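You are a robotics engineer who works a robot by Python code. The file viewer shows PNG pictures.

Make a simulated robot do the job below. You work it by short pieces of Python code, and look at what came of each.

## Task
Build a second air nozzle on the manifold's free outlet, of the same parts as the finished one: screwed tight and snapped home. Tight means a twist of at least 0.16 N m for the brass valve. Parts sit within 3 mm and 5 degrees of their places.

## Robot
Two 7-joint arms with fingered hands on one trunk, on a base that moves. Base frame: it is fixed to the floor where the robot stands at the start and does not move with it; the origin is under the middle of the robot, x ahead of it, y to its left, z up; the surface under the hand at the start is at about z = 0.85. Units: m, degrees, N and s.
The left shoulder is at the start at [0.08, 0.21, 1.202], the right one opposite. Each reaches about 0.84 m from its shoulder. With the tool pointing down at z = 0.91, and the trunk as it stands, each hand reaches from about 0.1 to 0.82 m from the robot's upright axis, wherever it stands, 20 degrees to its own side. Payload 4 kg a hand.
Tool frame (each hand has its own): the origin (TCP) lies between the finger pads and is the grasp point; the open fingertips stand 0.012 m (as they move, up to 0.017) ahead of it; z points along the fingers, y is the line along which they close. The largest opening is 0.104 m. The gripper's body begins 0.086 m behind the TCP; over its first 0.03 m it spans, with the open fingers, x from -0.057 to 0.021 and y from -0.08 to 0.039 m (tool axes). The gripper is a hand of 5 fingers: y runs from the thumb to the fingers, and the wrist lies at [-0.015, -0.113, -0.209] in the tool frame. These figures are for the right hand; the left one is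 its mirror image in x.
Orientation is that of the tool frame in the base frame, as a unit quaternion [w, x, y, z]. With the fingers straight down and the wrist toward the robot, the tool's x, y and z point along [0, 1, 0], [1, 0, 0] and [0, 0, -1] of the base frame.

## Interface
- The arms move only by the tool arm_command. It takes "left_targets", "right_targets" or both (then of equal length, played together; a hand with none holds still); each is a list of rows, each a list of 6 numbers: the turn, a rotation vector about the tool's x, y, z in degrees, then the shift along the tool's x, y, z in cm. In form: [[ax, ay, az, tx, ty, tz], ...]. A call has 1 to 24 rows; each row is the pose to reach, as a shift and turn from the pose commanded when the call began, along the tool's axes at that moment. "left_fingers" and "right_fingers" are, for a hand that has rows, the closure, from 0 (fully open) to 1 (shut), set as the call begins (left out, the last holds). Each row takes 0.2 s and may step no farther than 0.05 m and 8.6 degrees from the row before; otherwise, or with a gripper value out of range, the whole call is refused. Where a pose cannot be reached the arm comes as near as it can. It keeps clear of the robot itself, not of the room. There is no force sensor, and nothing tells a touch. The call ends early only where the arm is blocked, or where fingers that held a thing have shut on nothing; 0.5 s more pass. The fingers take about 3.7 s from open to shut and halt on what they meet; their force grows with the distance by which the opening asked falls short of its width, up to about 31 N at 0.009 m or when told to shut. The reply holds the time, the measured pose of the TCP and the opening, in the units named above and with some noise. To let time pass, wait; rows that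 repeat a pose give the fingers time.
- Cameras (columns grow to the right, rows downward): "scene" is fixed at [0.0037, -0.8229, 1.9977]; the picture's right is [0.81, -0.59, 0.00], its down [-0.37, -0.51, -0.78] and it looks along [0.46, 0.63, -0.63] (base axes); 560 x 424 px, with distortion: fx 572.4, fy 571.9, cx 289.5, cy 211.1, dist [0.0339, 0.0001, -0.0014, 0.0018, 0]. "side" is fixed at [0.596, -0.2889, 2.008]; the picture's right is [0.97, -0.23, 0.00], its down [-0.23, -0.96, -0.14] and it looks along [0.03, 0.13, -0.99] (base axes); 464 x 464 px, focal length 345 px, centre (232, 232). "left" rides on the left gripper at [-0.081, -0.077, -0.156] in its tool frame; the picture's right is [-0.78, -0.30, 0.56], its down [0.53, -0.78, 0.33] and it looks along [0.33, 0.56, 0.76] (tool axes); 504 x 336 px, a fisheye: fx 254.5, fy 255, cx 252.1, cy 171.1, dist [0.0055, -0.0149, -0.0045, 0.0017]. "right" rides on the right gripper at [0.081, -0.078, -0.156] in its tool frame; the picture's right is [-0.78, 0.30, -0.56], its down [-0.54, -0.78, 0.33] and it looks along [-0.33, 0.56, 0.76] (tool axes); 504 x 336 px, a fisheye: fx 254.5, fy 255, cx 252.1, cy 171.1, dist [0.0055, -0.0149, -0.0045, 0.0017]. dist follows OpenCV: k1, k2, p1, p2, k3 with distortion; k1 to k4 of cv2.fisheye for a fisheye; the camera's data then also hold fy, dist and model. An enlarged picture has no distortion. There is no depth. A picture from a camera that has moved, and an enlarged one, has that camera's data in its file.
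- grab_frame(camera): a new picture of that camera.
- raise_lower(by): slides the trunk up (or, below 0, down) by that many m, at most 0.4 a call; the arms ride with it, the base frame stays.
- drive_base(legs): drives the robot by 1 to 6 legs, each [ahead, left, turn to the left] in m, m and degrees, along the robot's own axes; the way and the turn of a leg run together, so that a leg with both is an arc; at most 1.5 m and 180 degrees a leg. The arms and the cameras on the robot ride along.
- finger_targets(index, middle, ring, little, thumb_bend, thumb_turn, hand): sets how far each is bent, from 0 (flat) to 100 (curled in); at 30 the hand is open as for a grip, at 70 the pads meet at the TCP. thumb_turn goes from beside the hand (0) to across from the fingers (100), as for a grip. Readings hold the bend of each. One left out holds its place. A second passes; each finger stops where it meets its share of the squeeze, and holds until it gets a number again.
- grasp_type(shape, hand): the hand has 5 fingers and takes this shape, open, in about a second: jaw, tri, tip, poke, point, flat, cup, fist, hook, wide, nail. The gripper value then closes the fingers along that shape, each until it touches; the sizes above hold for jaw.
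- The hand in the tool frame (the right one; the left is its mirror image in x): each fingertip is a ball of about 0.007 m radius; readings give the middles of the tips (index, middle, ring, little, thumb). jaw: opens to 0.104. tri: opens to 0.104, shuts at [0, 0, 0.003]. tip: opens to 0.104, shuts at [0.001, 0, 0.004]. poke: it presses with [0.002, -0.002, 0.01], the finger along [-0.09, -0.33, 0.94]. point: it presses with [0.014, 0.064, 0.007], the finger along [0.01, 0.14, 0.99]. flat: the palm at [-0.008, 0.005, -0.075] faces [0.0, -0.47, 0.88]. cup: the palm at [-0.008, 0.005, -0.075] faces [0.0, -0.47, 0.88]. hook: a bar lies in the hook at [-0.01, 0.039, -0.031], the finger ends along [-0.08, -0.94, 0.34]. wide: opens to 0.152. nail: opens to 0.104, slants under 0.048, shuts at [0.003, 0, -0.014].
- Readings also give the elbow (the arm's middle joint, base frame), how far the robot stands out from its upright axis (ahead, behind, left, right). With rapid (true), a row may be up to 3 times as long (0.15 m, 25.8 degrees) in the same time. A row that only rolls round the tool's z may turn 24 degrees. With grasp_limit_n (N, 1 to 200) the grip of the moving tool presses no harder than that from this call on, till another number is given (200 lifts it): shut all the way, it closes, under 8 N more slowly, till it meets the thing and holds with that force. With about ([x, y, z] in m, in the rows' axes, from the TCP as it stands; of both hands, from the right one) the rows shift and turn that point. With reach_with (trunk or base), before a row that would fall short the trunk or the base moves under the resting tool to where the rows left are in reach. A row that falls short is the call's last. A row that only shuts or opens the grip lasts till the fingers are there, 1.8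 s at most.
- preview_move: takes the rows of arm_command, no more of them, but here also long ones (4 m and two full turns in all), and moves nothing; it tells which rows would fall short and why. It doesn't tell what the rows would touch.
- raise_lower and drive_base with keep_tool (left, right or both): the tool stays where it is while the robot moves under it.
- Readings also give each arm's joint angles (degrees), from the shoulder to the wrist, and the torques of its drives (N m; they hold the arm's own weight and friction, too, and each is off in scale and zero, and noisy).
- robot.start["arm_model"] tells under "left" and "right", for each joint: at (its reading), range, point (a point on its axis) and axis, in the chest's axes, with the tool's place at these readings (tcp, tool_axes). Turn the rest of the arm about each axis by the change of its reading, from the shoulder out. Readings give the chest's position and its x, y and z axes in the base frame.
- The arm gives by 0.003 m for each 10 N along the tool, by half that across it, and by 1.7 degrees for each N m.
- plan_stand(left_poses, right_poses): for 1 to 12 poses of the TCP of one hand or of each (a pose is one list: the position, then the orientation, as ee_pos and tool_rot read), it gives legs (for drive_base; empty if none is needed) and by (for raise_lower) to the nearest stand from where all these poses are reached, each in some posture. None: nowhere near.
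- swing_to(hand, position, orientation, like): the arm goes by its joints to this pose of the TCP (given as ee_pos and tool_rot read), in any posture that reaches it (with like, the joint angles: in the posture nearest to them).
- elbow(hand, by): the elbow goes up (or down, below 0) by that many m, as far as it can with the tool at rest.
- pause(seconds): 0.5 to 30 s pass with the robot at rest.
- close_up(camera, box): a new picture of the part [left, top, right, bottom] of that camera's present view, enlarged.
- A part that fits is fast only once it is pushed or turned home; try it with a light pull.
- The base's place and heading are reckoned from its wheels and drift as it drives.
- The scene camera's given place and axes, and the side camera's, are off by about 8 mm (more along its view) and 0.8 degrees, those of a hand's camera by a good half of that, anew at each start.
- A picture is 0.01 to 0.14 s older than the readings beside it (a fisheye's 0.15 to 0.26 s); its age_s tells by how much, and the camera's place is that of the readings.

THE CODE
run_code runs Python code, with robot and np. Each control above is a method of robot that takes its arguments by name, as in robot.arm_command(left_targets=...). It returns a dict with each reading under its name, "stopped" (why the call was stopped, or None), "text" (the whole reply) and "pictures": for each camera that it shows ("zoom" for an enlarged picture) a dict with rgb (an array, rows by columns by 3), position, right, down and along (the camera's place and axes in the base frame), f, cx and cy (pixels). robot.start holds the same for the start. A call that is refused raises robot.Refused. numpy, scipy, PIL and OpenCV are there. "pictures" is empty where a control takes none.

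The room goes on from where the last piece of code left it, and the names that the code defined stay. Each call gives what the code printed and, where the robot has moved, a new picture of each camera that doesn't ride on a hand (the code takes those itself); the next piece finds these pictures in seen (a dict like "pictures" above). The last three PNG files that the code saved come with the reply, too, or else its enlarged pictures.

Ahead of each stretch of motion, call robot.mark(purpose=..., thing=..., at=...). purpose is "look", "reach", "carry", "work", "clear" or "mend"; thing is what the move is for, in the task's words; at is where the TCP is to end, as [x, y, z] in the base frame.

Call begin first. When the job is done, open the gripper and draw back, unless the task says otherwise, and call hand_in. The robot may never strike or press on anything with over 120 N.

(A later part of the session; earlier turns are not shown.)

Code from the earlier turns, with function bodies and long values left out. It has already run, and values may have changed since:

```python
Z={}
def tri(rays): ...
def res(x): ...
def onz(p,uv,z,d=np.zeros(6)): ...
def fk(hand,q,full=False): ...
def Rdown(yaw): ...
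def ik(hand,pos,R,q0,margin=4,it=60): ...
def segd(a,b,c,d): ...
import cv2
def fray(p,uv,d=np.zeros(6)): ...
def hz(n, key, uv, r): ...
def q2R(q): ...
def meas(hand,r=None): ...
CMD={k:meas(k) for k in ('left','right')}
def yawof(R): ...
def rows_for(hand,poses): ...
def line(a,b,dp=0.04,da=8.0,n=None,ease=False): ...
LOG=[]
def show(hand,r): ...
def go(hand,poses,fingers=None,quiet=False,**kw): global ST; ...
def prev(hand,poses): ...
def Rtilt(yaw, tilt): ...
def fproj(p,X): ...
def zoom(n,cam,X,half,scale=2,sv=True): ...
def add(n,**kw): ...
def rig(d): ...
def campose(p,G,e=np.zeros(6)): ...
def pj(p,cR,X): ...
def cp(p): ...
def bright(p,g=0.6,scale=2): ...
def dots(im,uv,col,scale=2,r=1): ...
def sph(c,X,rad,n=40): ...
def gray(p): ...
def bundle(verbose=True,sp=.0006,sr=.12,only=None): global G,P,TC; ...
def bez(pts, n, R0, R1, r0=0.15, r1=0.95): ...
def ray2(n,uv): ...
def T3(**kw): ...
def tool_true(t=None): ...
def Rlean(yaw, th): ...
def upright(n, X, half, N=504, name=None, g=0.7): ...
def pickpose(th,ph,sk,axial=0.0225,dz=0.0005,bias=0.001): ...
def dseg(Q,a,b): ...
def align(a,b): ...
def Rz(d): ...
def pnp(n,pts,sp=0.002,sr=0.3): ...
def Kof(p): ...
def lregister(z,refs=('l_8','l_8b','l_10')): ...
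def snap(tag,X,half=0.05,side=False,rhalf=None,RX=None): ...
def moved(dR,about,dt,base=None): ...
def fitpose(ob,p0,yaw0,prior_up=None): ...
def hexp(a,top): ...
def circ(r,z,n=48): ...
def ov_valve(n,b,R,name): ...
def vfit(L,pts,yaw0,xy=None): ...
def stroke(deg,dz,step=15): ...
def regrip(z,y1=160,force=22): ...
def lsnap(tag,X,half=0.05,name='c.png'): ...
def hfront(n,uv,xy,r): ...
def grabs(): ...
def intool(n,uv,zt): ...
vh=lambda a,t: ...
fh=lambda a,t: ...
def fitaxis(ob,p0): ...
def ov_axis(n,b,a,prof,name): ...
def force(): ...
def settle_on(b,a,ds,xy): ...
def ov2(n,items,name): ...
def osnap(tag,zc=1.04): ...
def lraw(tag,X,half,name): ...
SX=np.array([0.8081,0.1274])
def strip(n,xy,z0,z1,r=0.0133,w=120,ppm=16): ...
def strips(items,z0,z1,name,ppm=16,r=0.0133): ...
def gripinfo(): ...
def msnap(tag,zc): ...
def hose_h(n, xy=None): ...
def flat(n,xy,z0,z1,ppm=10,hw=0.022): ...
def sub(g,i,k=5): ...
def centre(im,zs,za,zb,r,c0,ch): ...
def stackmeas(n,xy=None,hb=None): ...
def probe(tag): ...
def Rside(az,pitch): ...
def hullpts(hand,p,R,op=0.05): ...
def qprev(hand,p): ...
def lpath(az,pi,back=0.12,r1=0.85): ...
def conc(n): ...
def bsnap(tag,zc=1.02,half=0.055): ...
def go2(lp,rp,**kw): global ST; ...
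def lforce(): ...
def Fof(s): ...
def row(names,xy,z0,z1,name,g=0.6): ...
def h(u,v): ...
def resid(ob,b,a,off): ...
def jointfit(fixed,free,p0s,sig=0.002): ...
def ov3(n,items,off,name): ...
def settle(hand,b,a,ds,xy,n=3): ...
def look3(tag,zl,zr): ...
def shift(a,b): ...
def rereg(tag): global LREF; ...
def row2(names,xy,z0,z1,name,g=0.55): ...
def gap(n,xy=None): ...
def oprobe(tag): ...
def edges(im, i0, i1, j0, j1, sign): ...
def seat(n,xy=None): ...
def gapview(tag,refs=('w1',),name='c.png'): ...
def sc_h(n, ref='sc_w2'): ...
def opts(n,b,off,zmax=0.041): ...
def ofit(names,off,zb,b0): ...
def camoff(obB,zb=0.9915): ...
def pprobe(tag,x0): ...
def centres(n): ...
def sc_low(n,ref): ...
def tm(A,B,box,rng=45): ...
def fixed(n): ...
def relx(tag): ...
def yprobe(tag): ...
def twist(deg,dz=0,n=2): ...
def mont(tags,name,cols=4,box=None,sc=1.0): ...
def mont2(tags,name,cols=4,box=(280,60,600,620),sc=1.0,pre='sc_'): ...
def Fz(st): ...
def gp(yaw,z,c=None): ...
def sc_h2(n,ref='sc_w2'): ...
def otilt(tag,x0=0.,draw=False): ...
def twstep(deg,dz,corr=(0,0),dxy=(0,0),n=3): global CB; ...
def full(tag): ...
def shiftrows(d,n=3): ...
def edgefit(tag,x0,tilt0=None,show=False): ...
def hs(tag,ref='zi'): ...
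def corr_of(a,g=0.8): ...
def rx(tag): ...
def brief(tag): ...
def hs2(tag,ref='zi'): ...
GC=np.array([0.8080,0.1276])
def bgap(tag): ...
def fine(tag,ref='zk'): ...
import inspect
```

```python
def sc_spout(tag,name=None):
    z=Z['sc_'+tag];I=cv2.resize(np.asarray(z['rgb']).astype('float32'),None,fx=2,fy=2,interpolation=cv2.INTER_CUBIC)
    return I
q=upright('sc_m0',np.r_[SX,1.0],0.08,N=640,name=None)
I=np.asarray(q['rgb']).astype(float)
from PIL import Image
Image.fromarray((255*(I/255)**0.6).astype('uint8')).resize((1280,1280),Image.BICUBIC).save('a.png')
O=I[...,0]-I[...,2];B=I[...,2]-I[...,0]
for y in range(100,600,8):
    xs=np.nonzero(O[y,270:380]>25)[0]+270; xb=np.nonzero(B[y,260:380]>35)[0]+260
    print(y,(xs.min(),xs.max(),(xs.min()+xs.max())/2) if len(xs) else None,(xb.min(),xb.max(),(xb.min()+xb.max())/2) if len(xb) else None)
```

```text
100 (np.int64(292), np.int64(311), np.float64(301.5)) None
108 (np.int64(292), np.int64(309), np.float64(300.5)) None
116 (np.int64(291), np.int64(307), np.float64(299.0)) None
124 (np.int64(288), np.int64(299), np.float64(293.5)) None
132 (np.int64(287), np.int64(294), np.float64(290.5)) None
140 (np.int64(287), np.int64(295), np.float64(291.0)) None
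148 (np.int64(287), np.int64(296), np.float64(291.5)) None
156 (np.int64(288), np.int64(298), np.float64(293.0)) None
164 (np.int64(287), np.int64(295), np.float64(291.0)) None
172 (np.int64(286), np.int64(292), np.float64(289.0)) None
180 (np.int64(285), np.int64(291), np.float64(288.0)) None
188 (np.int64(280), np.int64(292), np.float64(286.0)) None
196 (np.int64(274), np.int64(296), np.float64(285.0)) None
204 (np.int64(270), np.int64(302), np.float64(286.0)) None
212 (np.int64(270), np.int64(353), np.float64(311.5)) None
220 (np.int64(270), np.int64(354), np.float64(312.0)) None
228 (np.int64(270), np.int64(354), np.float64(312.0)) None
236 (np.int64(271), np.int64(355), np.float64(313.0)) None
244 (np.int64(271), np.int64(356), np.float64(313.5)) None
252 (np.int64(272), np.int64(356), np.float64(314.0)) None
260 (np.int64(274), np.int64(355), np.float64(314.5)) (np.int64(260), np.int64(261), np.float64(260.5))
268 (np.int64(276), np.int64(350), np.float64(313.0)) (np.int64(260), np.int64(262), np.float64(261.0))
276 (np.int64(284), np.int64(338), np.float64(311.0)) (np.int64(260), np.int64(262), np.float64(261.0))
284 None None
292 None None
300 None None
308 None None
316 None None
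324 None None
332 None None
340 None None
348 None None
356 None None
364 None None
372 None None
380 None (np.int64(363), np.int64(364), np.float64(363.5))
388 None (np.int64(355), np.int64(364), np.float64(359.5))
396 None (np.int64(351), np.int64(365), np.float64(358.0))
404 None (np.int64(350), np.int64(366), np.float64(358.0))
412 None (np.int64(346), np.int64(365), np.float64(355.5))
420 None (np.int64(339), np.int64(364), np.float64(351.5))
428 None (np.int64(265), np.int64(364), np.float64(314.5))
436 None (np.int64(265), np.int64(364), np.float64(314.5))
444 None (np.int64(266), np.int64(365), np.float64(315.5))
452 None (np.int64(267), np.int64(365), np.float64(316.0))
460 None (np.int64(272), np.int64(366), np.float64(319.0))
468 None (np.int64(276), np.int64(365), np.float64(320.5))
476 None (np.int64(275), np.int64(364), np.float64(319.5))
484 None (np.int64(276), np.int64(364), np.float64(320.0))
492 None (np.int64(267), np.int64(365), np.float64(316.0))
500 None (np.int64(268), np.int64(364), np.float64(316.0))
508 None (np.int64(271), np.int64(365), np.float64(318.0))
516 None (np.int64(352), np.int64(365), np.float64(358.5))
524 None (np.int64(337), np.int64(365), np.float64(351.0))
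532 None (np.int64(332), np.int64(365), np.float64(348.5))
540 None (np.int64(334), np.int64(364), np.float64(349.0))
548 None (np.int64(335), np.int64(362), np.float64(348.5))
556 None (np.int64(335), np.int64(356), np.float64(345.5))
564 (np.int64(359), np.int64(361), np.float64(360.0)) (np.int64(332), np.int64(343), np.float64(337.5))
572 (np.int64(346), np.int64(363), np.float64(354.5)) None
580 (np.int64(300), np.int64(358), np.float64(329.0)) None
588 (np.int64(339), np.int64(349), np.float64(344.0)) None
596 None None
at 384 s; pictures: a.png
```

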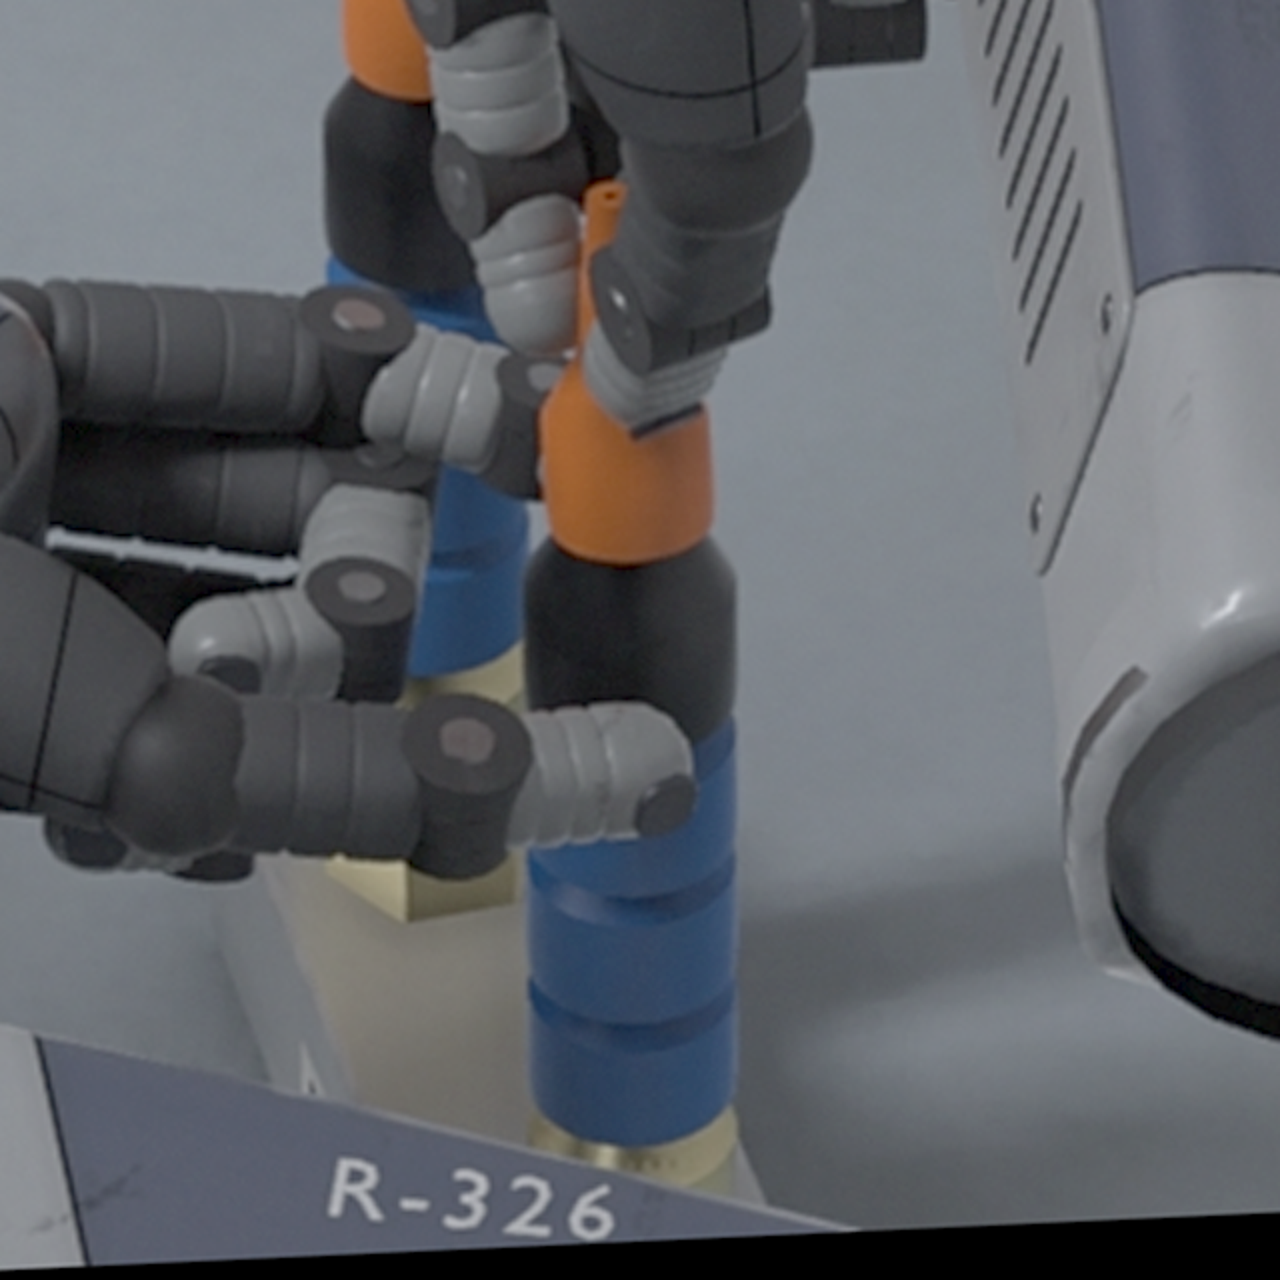

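```python
CB=np.r_[GC,1.026]
rows=twstep(0,0.8,(-1.4,-7.8),n=4)
print(rows[-1]);print(qprev('right',rows) if 'qprev' in globals() else '')
robot.mark(purpose='mend',thing='orange nozzle tip',at=[float(v) for v in rows[-1][0]])
go('right',rows,quiet=True)
x,a=full('m1'); fine('m1'); print(bgap('m1'))
def scup(tag,name='c.png'):
    q=upright('sc_'+tag,np.r_[SX,1.0],0.08,N=640,name=None);I=np.asarray(q['rgb']).astype(float)
    Image.fromarray((255*(I/255)**0.6).astype('uint8')).resize((1280,1280),Image.BICUBIC).save(name)
scup('m1')
```

```text
(array([0.8064, 0.1248, 1.0466]), array([[-0.934 ,  0.3571, -0.0136],
       [ 0.3505,  0.9227,  0.1605],
       [ 0.0699,  0.1452, -0.9869]]))
every row is in reach
m1 yaw 69 cmd z 1.0466 F [-4.5 -2.  -6. ] L [ 1.4  0.1 -0.5] x -1.53 spout -3.75 mm tau7 [-0.1, -0.56, -0.11]
m1 hose side -0.01 height -0.02 mm (0 = snapped in) q 0.98
centre [-0.5  4.2] d 10.2 [69.0, 69.0, 100.0, 100.0, 67.0, 100.0]
[0.0077, 0.0103, 0.0028] [-0.0088, 0.0101, 0.0026] [0.0001, -0.006, 0.0013] [0.8063, 0.1251, 1.0519] 0.0098
m1 tilt [-32.48 -20.8 ] offs [-23.16  27.36  11.01 -78.89 -53.78 133.15   0.81  -2.99] med 0.14
m1 x by rim -0.94 by top -1.13 spout -3.12 W 309.7
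-3.95
at 385 s; pictures: scene, side, a.png, b.png, c.png
```

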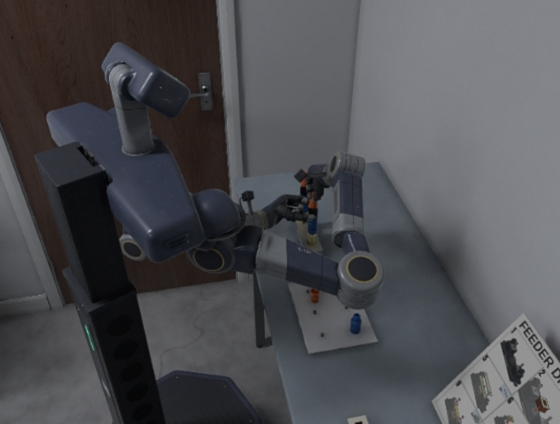

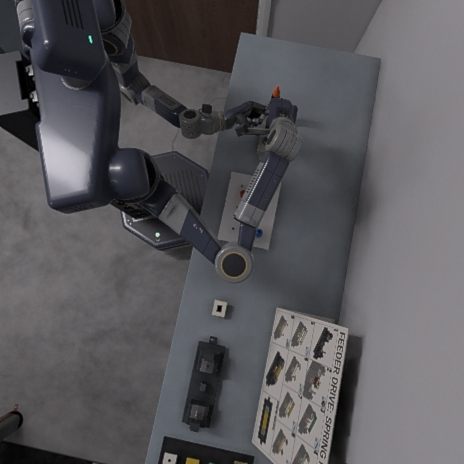

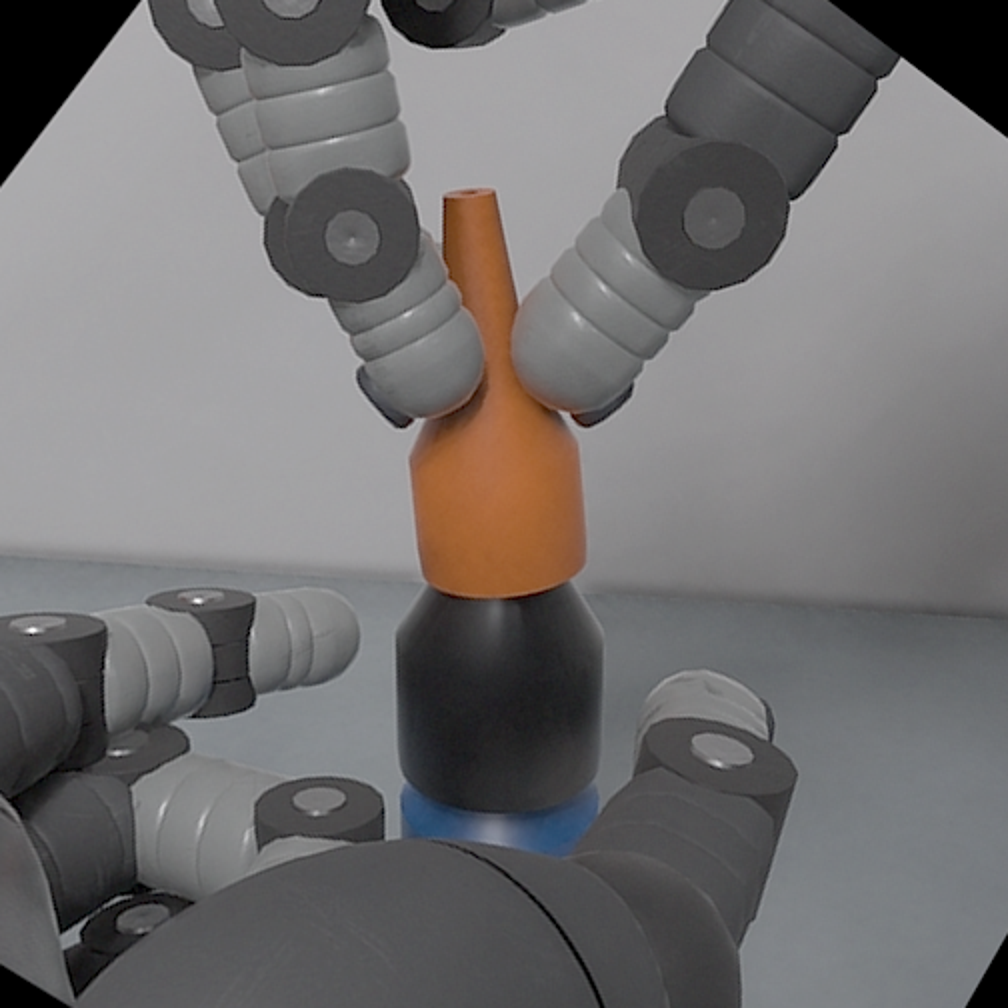

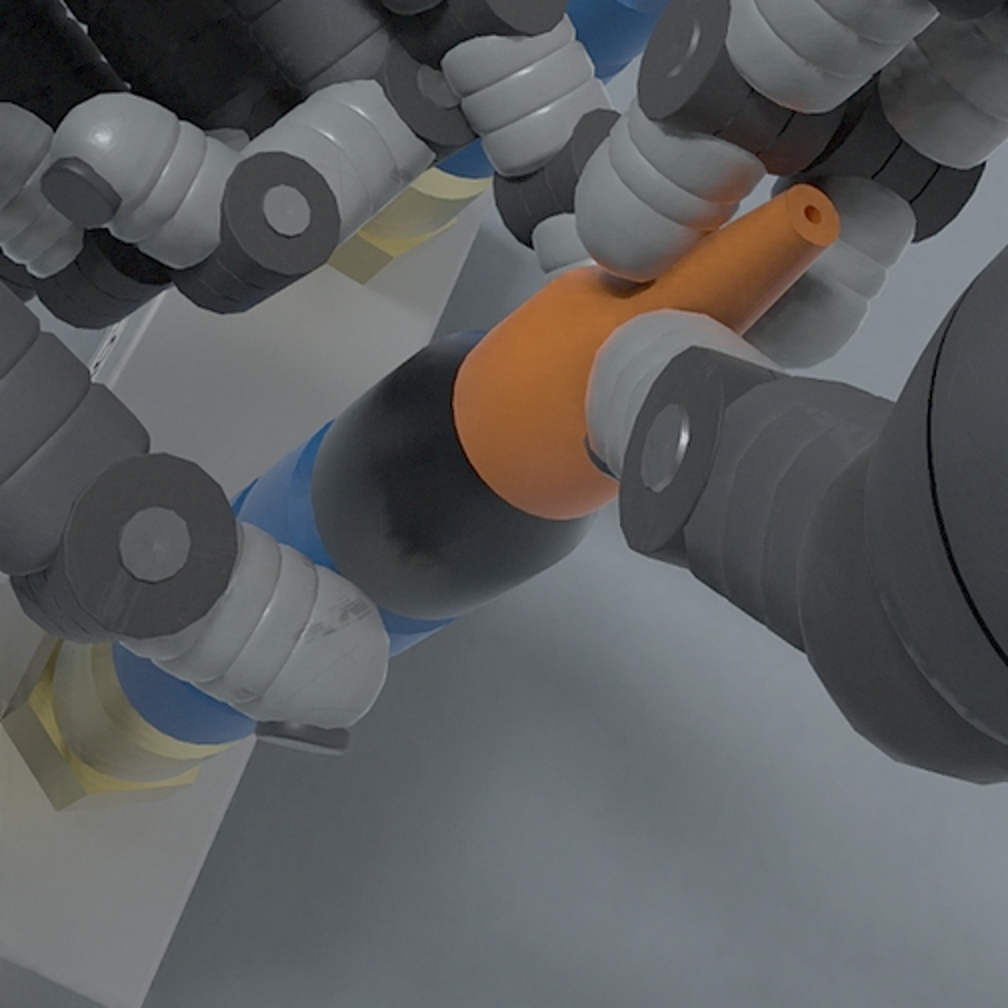

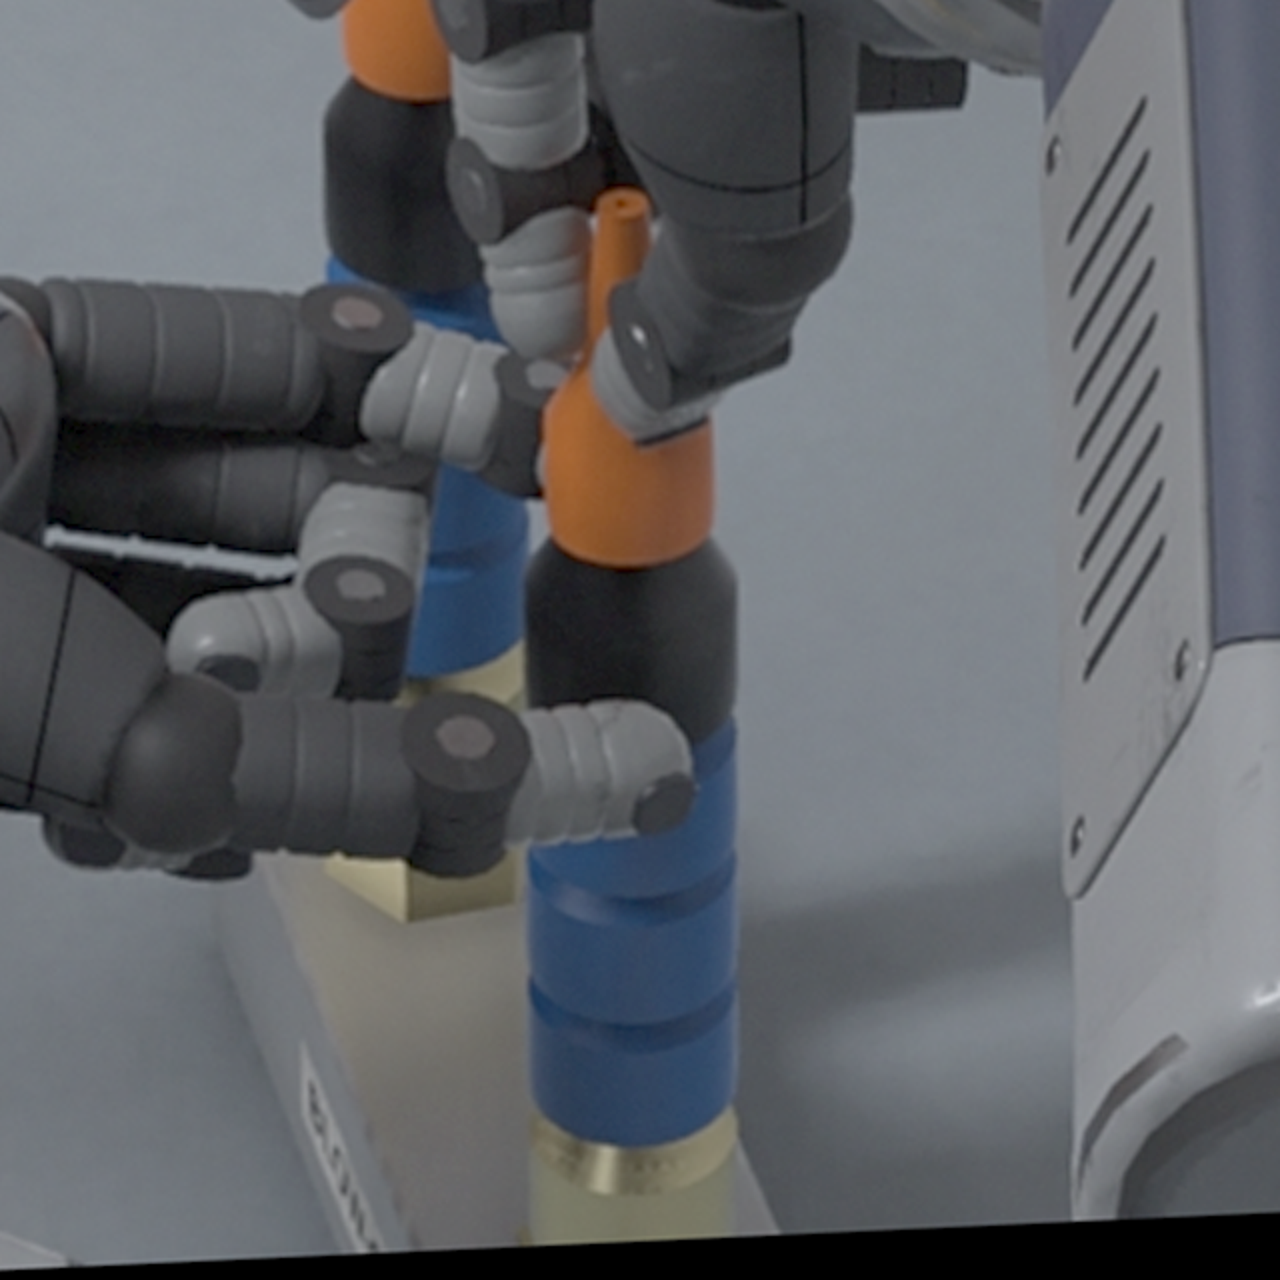

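```python
rows=shiftrows((-0.7,-1.8,0.6),n=3)
robot.mark(purpose='mend',thing='orange nozzle tip',at=[float(v) for v in rows[-1][0]])
go('right',rows,quiet=True)
x,a=full('m2'); fine('m2'); print(bgap('m2'));scup('m2')
```

```text
m2 yaw 69 cmd z 1.0472 F [-4.1 -2.7 -3.4] L [ 0.9  0.4 -0.5] x -1.37 spout -2.53 mm tau7 [-0.01, -0.28, -0.13]
m2 hose side 0.05 height -0.06 mm (0 = snapped in) q 0.98
centre [0.2 4.2] d 11.6 [68.0, 68.0, 100.0, 100.0, 67.0, 100.0]
[0.0094, 0.0113, 0.0038] [-0.0088, 0.0116, 0.0034] [0.0003, -0.0074, 0.0009] [0.8077, 0.1245, 1.0504] 0.0095
m2 tilt [ 24.42 -13.15] offs [ -6.27   6.33  -4.32 -65.06 -21.69  71.36  -0.05   4.56] med 9.74
m2 x by rim -0.97 by top -1.05 spout -1.86 W 309.8
-3.19
at 387 s; pictures: scene, side, a.png, b.png, c.png
```

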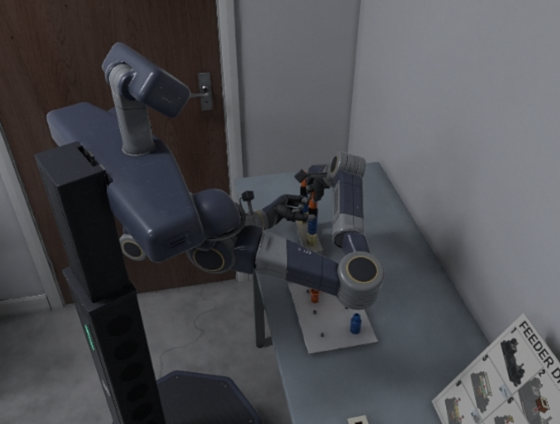

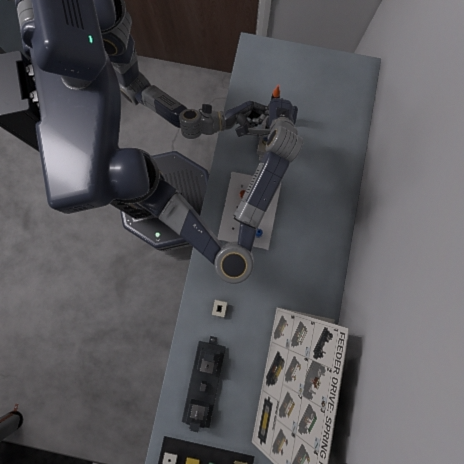

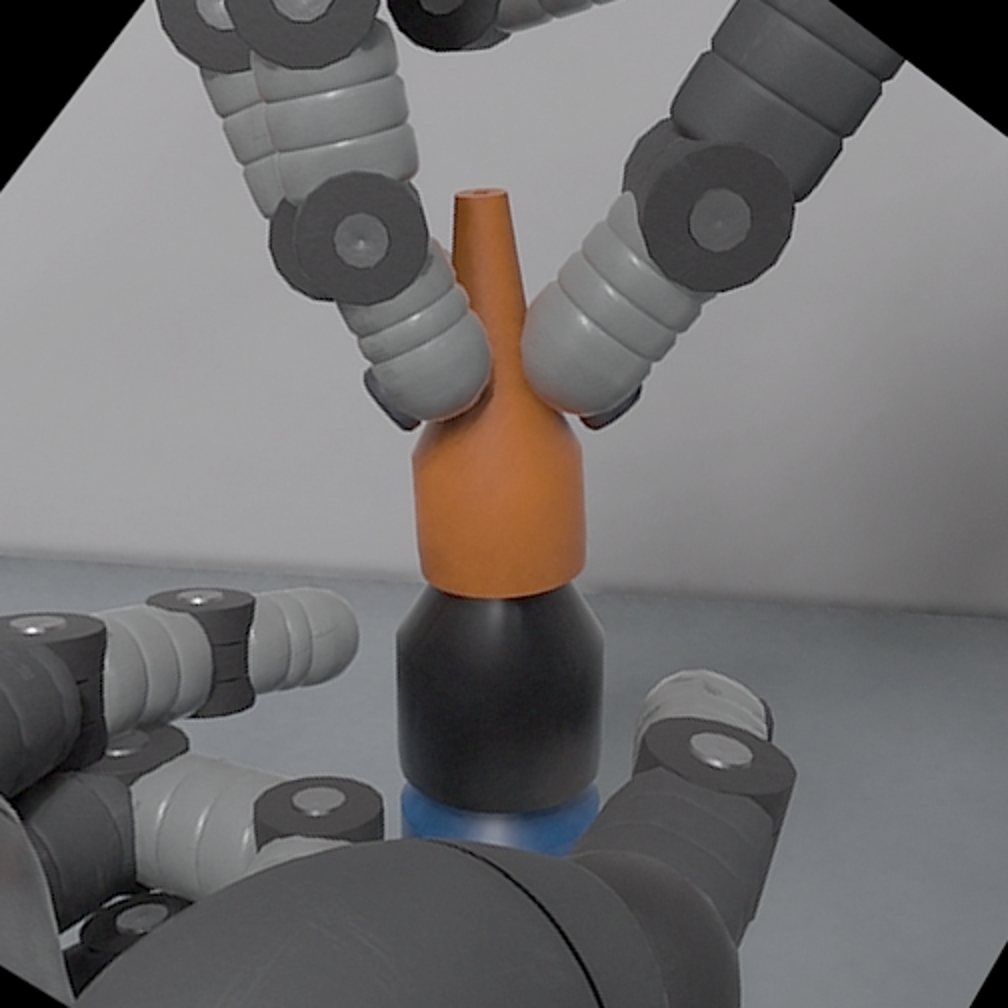

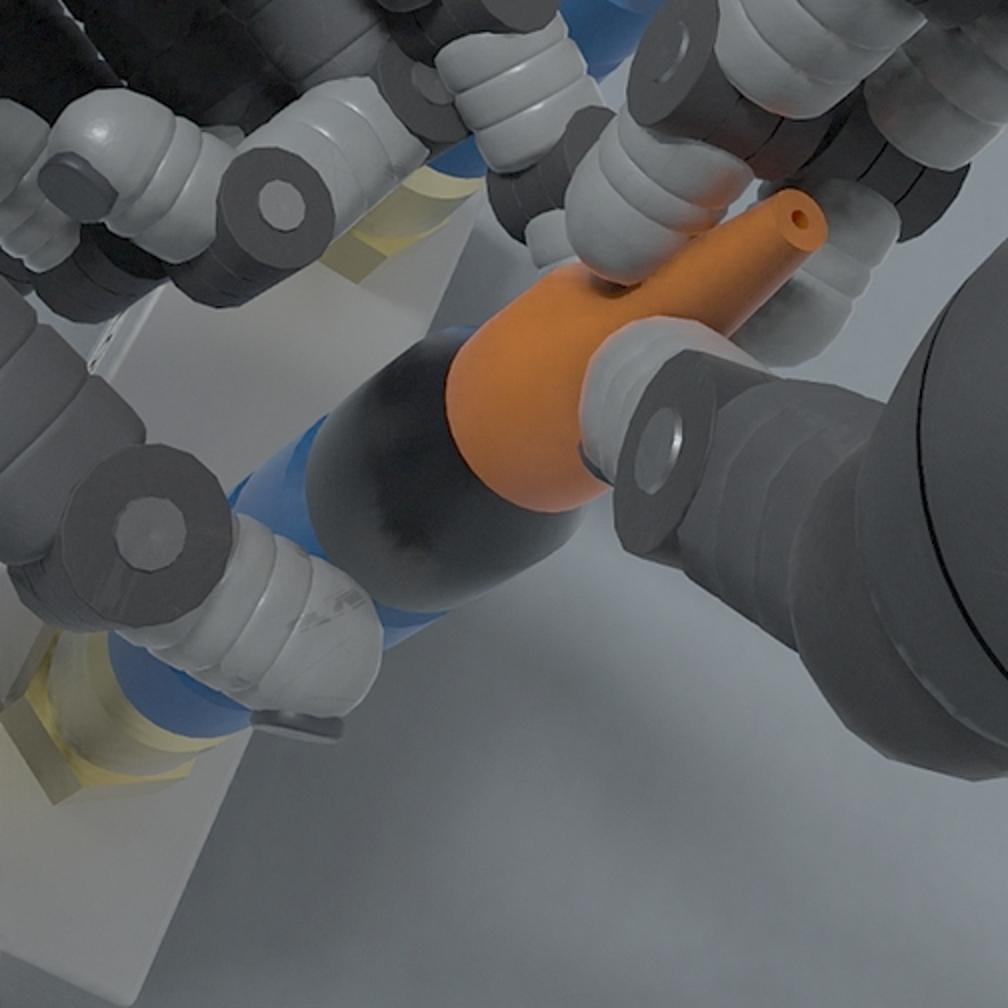

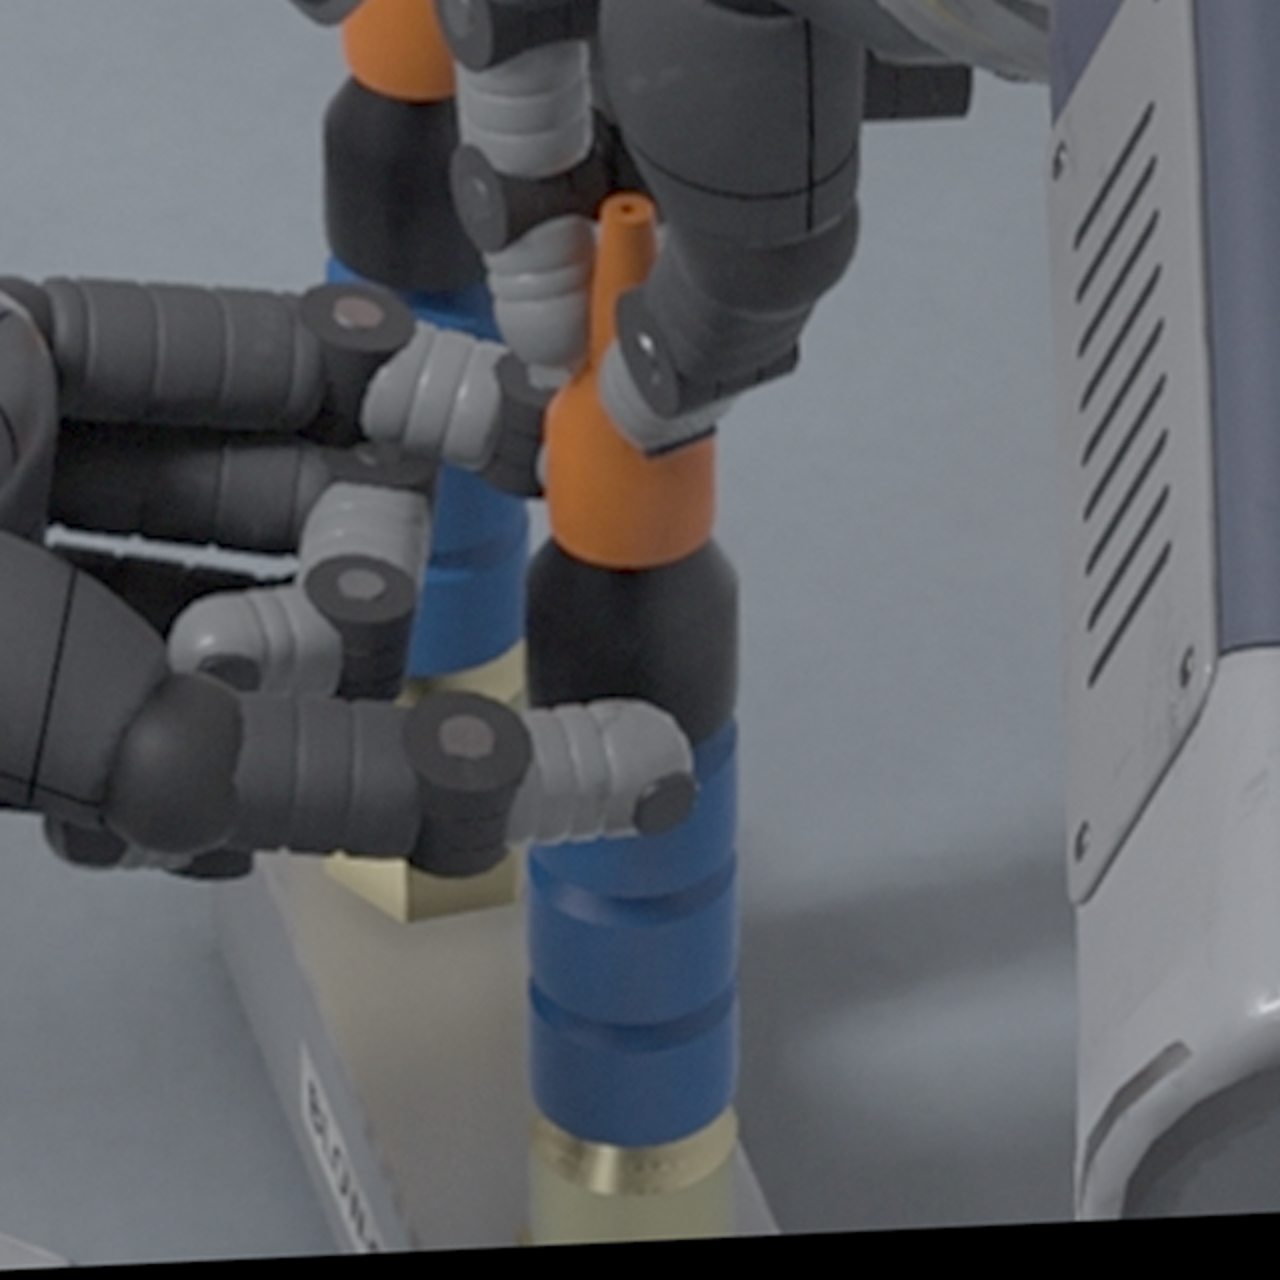

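```python
rows=shiftrows((-0.8,-1.9,0.2),n=3)
robot.mark(purpose='mend',thing='orange nozzle tip',at=[float(v) for v in rows[-1][0]])
go('right',rows,quiet=True)
x,a=full('m3'); fine('m3'); print(bgap('m3'));scup('m3')
for i,(hd,c,r) in list(enumerate(LOG))[-45:]:
    R_=c[1]
    print(i,hd,'t %.1f'%r['t'],c[0].round(4),'yaw %.0f'%np.degrees(np.arctan2(R_[1,1],R_[0,1])),'up',np.degrees(-R_[:2,2]).round(1) if hd=='right' else '','opR',r['right_opening'],'opL',r['left_opening'],r['right_ee_pos'],r['left_ee_pos'])
print([(k,Z[k]['t']) for k in Z if k.startswith('l_z') and not k.endswith('u')])
```

```text
m3 yaw 69 cmd z 1.0474 F [-4.3 -3.8 -3.7] L [ 2.1 -0.1 -0.5] x -1.34 spout -0.61 mm tau7 [-0.11, -0.53, -0.2]
m3 hose side 0.06 height -0.06 mm (0 = snapped in) q 0.98
centre [-0.4  4.9] d 11.7 [66.0, 66.0, 100.0, 100.0, 67.0, 100.0]
[0.0094, 0.0113, 0.0038] [-0.0095, 0.0122, 0.004] [0.0011, -0.0067, 0.0014] [0.8066, 0.1223, 1.0504] 0.0089
m3 tilt [-31.23  -9.72] offs [-142.13   47.63   30.98  -66.26  -54.32  106.9     3.19    3.72] med 1.25
m3 x by rim -0.97 by top -1.00 spout 0.27 W 310.0
-3.61
129 right t 311.7 [0.8076 0.1263 1.0195] yaw 67 up [-0.6 -2.4] opR 0.011 opL 0.019 [0.8062, 0.1259, 1.0278] [0.8054, 0.1307, 1.0033]
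130 right t 312.6 [0.8075 0.1265 1.0275] yaw 67 up [-0.  0.] opR 0.0105 opL 0.0193 [0.8071, 0.126, 1.0295] [0.8056, 0.1307, 1.0036]
131 right t 315.4 [0.8086 0.1263 1.035 ] yaw 115 up [-0. -0.] opR 0.0342 opL 0.0191 [0.8092, 0.1274, 1.0329] [0.806, 0.131, 1.0035]
132 right t 317.2 [0.8086 0.1263 1.0345] yaw 115 up [-0. -0.] opR 0.0154 opL 0.0219 [0.8086, 0.1246, 1.0329] [0.8061, 0.1305, 1.0035]
133 right t 319.4 [0.8086 0.1263 1.054 ] yaw 115 up [-0. -0.] opR 0.0142 opL 0.0193 [0.8096, 0.1249, 1.0519] [0.8059, 0.1306, 1.0038]
134 right t 321.5 [0.8086 0.1263 1.0335] yaw 115 up [-0. -0.] opR 0.0153 opL 0.0187 [0.8081, 0.1279, 1.0358] [0.8056, 0.1312, 1.0035]
135 right t 323.4 [0.8079 0.1263 1.0335] yaw 85 up [-0. -0.] opR 0.0152 opL 0.0205 [0.8075, 0.1257, 1.0317] [0.8061, 0.1313, 1.0031]
136 right t 324.7 [0.8065 0.1265 1.0334] yaw 75 up [-4.3 -1.6] opR 0.0148 opL 0.0203 [0.8068, 0.1264, 1.0333] [0.8061, 0.1318, 1.0036]
137 right t 325.9 [0.8068 0.1267 1.0321] yaw 63 up [-4.4 -1.3] opR 0.0148 opL 0.02 [0.8061, 0.1264, 1.0322] [0.8064, 0.1316, 1.0035]
138 right t 327.2 [0.8068 0.1268 1.0309] yaw 58 up [-3.1 -1.2] opR 0.0149 opL 0.0207 [0.806, 0.1268, 1.0322] [0.8061, 0.132, 1.0039]
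139 right t 328.2 [0.8068 0.1268 1.0284] yaw 58 up [-3.1 -1.2] opR 0.0149 opL 0.0213 [0.807, 0.1266, 1.0323] [0.8061, 0.132, 1.004]
140 right t 333.3 [0.8067 0.1262 1.04  ] yaw 58 up [-0. -0.] opR 0.0058 opL 0.042 [0.8075, 0.1257, 1.0475] [0.8056, 0.1316, 1.0041]
141 right t 334.3 [0.8067 0.1247 1.034 ] yaw 58 up [-0. -0.] opR 0.0056 opL 0.042 [0.8078, 0.1257, 1.0464] [0.8039, 0.1313, 1.0029]
142 right t 335.2 [0.807  0.1227 1.027 ] yaw 58 up [-0. -0.] opR 0.0063 opL 0.042 [0.8077, 0.1252, 1.0468] [0.8036, 0.1313, 1.0051]
143 right t 337.3 [0.8072 0.125  1.047 ] yaw 58 up [-0. -0.] opR 0.0045 opL 0.042 [0.8073, 0.1238, 1.049] [0.8063, 0.1305, 1.004]
144 right t 338.6 [0.8075 0.125  1.0508] yaw 58 up [-0. -0.] opR 0.0031 opL 0.042 [0.807, 0.1254, 1.049] [0.8064, 0.1305, 1.0038]
145 right t 339.7 [0.8075 0.125  1.0528] yaw 58 up [-0. -0.] opR 0.0026 opL 0.042 [0.808, 0.1252, 1.0511] [0.8064, 0.1306, 1.0036]
146 right t 343.8 [0.8071 0.1262 1.0338] yaw 58 up [-0. -0.] opR 0.0147 opL 0.0171 [0.8066, 0.1256, 1.0332] [0.8065, 0.1314, 1.0029]
147 right t 348.4 [0.8092 0.1274 1.0359] yaw 108 up [-1.2 -2.5] opR 0.0134 opL 0.017 [0.8092, 0.1263, 1.0369] [0.8069, 0.1327, 1.0025]
148 right t 350.1 [0.8071 0.1269 1.0347] yaw 84 up [-6.2 -2.5] opR 0.0129 opL 0.017 [0.807, 0.1272, 1.0364] [0.8069, 0.1325, 1.0026]
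149 right t 351.1 [0.8071 0.127  1.0336] yaw 72 up [-4.6 -2. ] opR 0.0129 opL 0.017 [0.8071, 0.1269, 1.0355] [0.8068, 0.1325, 1.0026]
150 right t 352.3 [0.8069 0.1271 1.0325] yaw 60 up [-3.9 -1.6] opR 0.0124 opL 0.017 [0.8078, 0.1274, 1.0347] [0.8069, 0.1326, 1.0025]
151 right t 353.4 [0.8067 0.1273 1.0314] yaw 48 up [-4.  -1.3] opR 0.0119 opL 0.017 [0.8062, 0.1269, 1.0339] [0.8069, 0.1326, 1.0025]
152 right t 354.5 [0.8066 0.1272 1.0317] yaw 53 up [-3.2 -0.4] opR 0.0122 opL 0.017 [0.8063, 0.1266, 1.0339] [0.8068, 0.1325, 1.0025]
153 right t 355.3 [0.8066 0.1273 1.0308] yaw 53 up [-2.6  0.4] opR 0.0121 opL 0.017 [0.8058, 0.1271, 1.0337] [0.8069, 0.1326, 1.0025]
154 right t 356.2 [0.8067 0.1273 1.0298] yaw 53 up [-1.8  0.5] opR 0.0121 opL 0.017 [0.8074, 0.1272, 1.0328] [0.8067, 0.1326, 1.0025]
155 right t 357.1 [0.8067 0.1273 1.0288] yaw 53 up [-1.2 -0.1] opR 0.0124 opL 0.017 [0.8066, 0.1278, 1.0331] [0.8068, 0.1326, 1.0025]
156 right t 358.2 [0.8065 0.1276 1.0302] yaw 39 up [-2.9  0.6] opR 0.0122 opL 0.017 [0.8069, 0.1269, 1.0316] [0.807, 0.1326, 1.0024]
157 right t 359.2 [0.8063 0.128  1.0299] yaw 27 up [-4.1  1.7] opR 0.013 opL 0.017 [0.8069, 0.1281, 1.0312] [0.807, 0.1327, 1.0024]
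158 right t 360.1 [0.8063 0.1283 1.0289] yaw 15 up [-3.7  2.4] opR 0.0138 opL 0.017 [0.8068, 0.1283, 1.0307] [0.8069, 0.1327, 1.0024]
159 right t 361.0 [0.8064 0.1287 1.0289] yaw 3 up [-3.1  2.9] opR 0.0135 opL 0.017 [0.8064, 0.1281, 1.0311] [0.8069, 0.1327, 1.0024]
160 right t 362.0 [0.8065 0.129  1.0289] yaw -9 up [-3.5  3.6] opR 0.0135 opL 0.017 [0.8062, 0.1281, 1.031] [0.8069, 0.1326, 1.0024]
161 right t 363.0 [0.8067 0.1293 1.0289] yaw -21 up [-2.7  4.2] opR 0.0135 opL 0.017 [0.8065, 0.1285, 1.0309] [0.807, 0.1327, 1.0024]
162 right t 363.9 [0.807  0.1295 1.0289] yaw -33 up [-1.2  3.8] opR 0.0135 opL 0.017 [0.8067, 0.1289, 1.0306] [0.807, 0.1326, 1.0024]
163 right t 367.1 [0.807  0.1267 1.037 ] yaw 50 up [-0. -0.] opR 0.0339 opL 0.017 [0.8062, 0.1264, 1.0365] [0.8071, 0.1314, 1.0019]
164 right t 369.9 [0.807  0.1267 1.0435] yaw 50 up [-0. -0.] opR 0.0142 opL 0.0409 [0.8071, 0.1278, 1.043] [0.8067, 0.1319, 1.0032]
165 right t 372.0 [0.8068 0.1261 1.0335] yaw 50 up [ 0.4 -1.5] opR 0.0134 opL 0.0409 [0.8079, 0.1263, 1.0347] [0.8065, 0.1319, 1.0034]
166 right t 376.5 [0.8073 0.1257 1.0398] yaw 69 up [ 1.2 -2.2] opR 0.0136 opL 0.0195 [0.8072, 0.1262, 1.0382] [0.8069, 0.1313, 1.0022]
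167 right t 378.9 [0.808  0.1271 1.0351] yaw 69 up [ 2.2 -1.2] opR 0.0153 opL 0.0401 [0.8081, 0.1281, 1.0357] [0.8059, 0.1323, 1.0025]
168 right t 379.8 [0.8083 0.1268 1.0331] yaw 69 up [ 2.2 -1.4] opR 0.0156 opL 0.0401 [0.8083, 0.1263, 1.0361] [0.8057, 0.1323, 1.0026]
169 right t 381.4 [0.8083 0.1268 1.0451] yaw 69 up [ 2.2 -1.4] opR 0.0362 opL 0.0401 [0.8084, 0.1271, 1.0451] [0.8061, 0.1323, 1.0026]
170 right t 383.9 [0.8069 0.1275 1.046 ] yaw 69 up [ 2.2 -1.4] opR 0.0109 opL 0.0401 [0.8064, 0.1287, 1.0508] [0.8059, 0.1325, 1.0024]
171 right t 385.4 [0.8064 0.1248 1.0466] yaw 69 up [ 0.8 -9.2] opR 0.0098 opL 0.0401 [0.8063, 0.1251, 1.0519] [0.8059, 0.1326, 1.0026]
172 right t 386.7 [0.8057 0.123  1.0472] yaw 69 up [ 0.8 -9.2] opR 0.0095 opL 0.0401 [0.8077, 0.1245, 1.0504] [0.806, 0.1327, 1.0026]
173 right t 388.0 [0.8049 0.1211 1.0474] yaw 69 up [ 0.8 -9.2] opR 0.0089 opL 0.0401 [0.8066, 0.1223, 1.0504] [0.806, 0.1329, 1.0027]
[('l_z0', 304.2), ('l_z1', 305.7), ('l_z2', 307.1), ('l_z3', 308.4), ('l_z4', 310.3), ('l_z5', 311.7), ('l_za', 315.4), ('l_zb', 317.2), ('l_zc', 319.4), ('l_zd', 321.5), ('l_ze', 323.4), ('l_zf', 324.7), ('l_zg', 325.9), ('l_zh', 327.2), ('l_zi', 328.2), ('l_zk', 330.2), ('l_zl', 333.3), ('l_zm', 334.3), ('l_zn', 335.2), ('l_zo', 337.3), ('l_zp', 338.6), ('l_zq', 339.7), ('l_zr', 341.8), ('l_zs', 343.8), ('l_zt', 346.6), ('l_zv', 350.1)]
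at 388 s; pictures: scene, side, a.png, b.png, c.png
```

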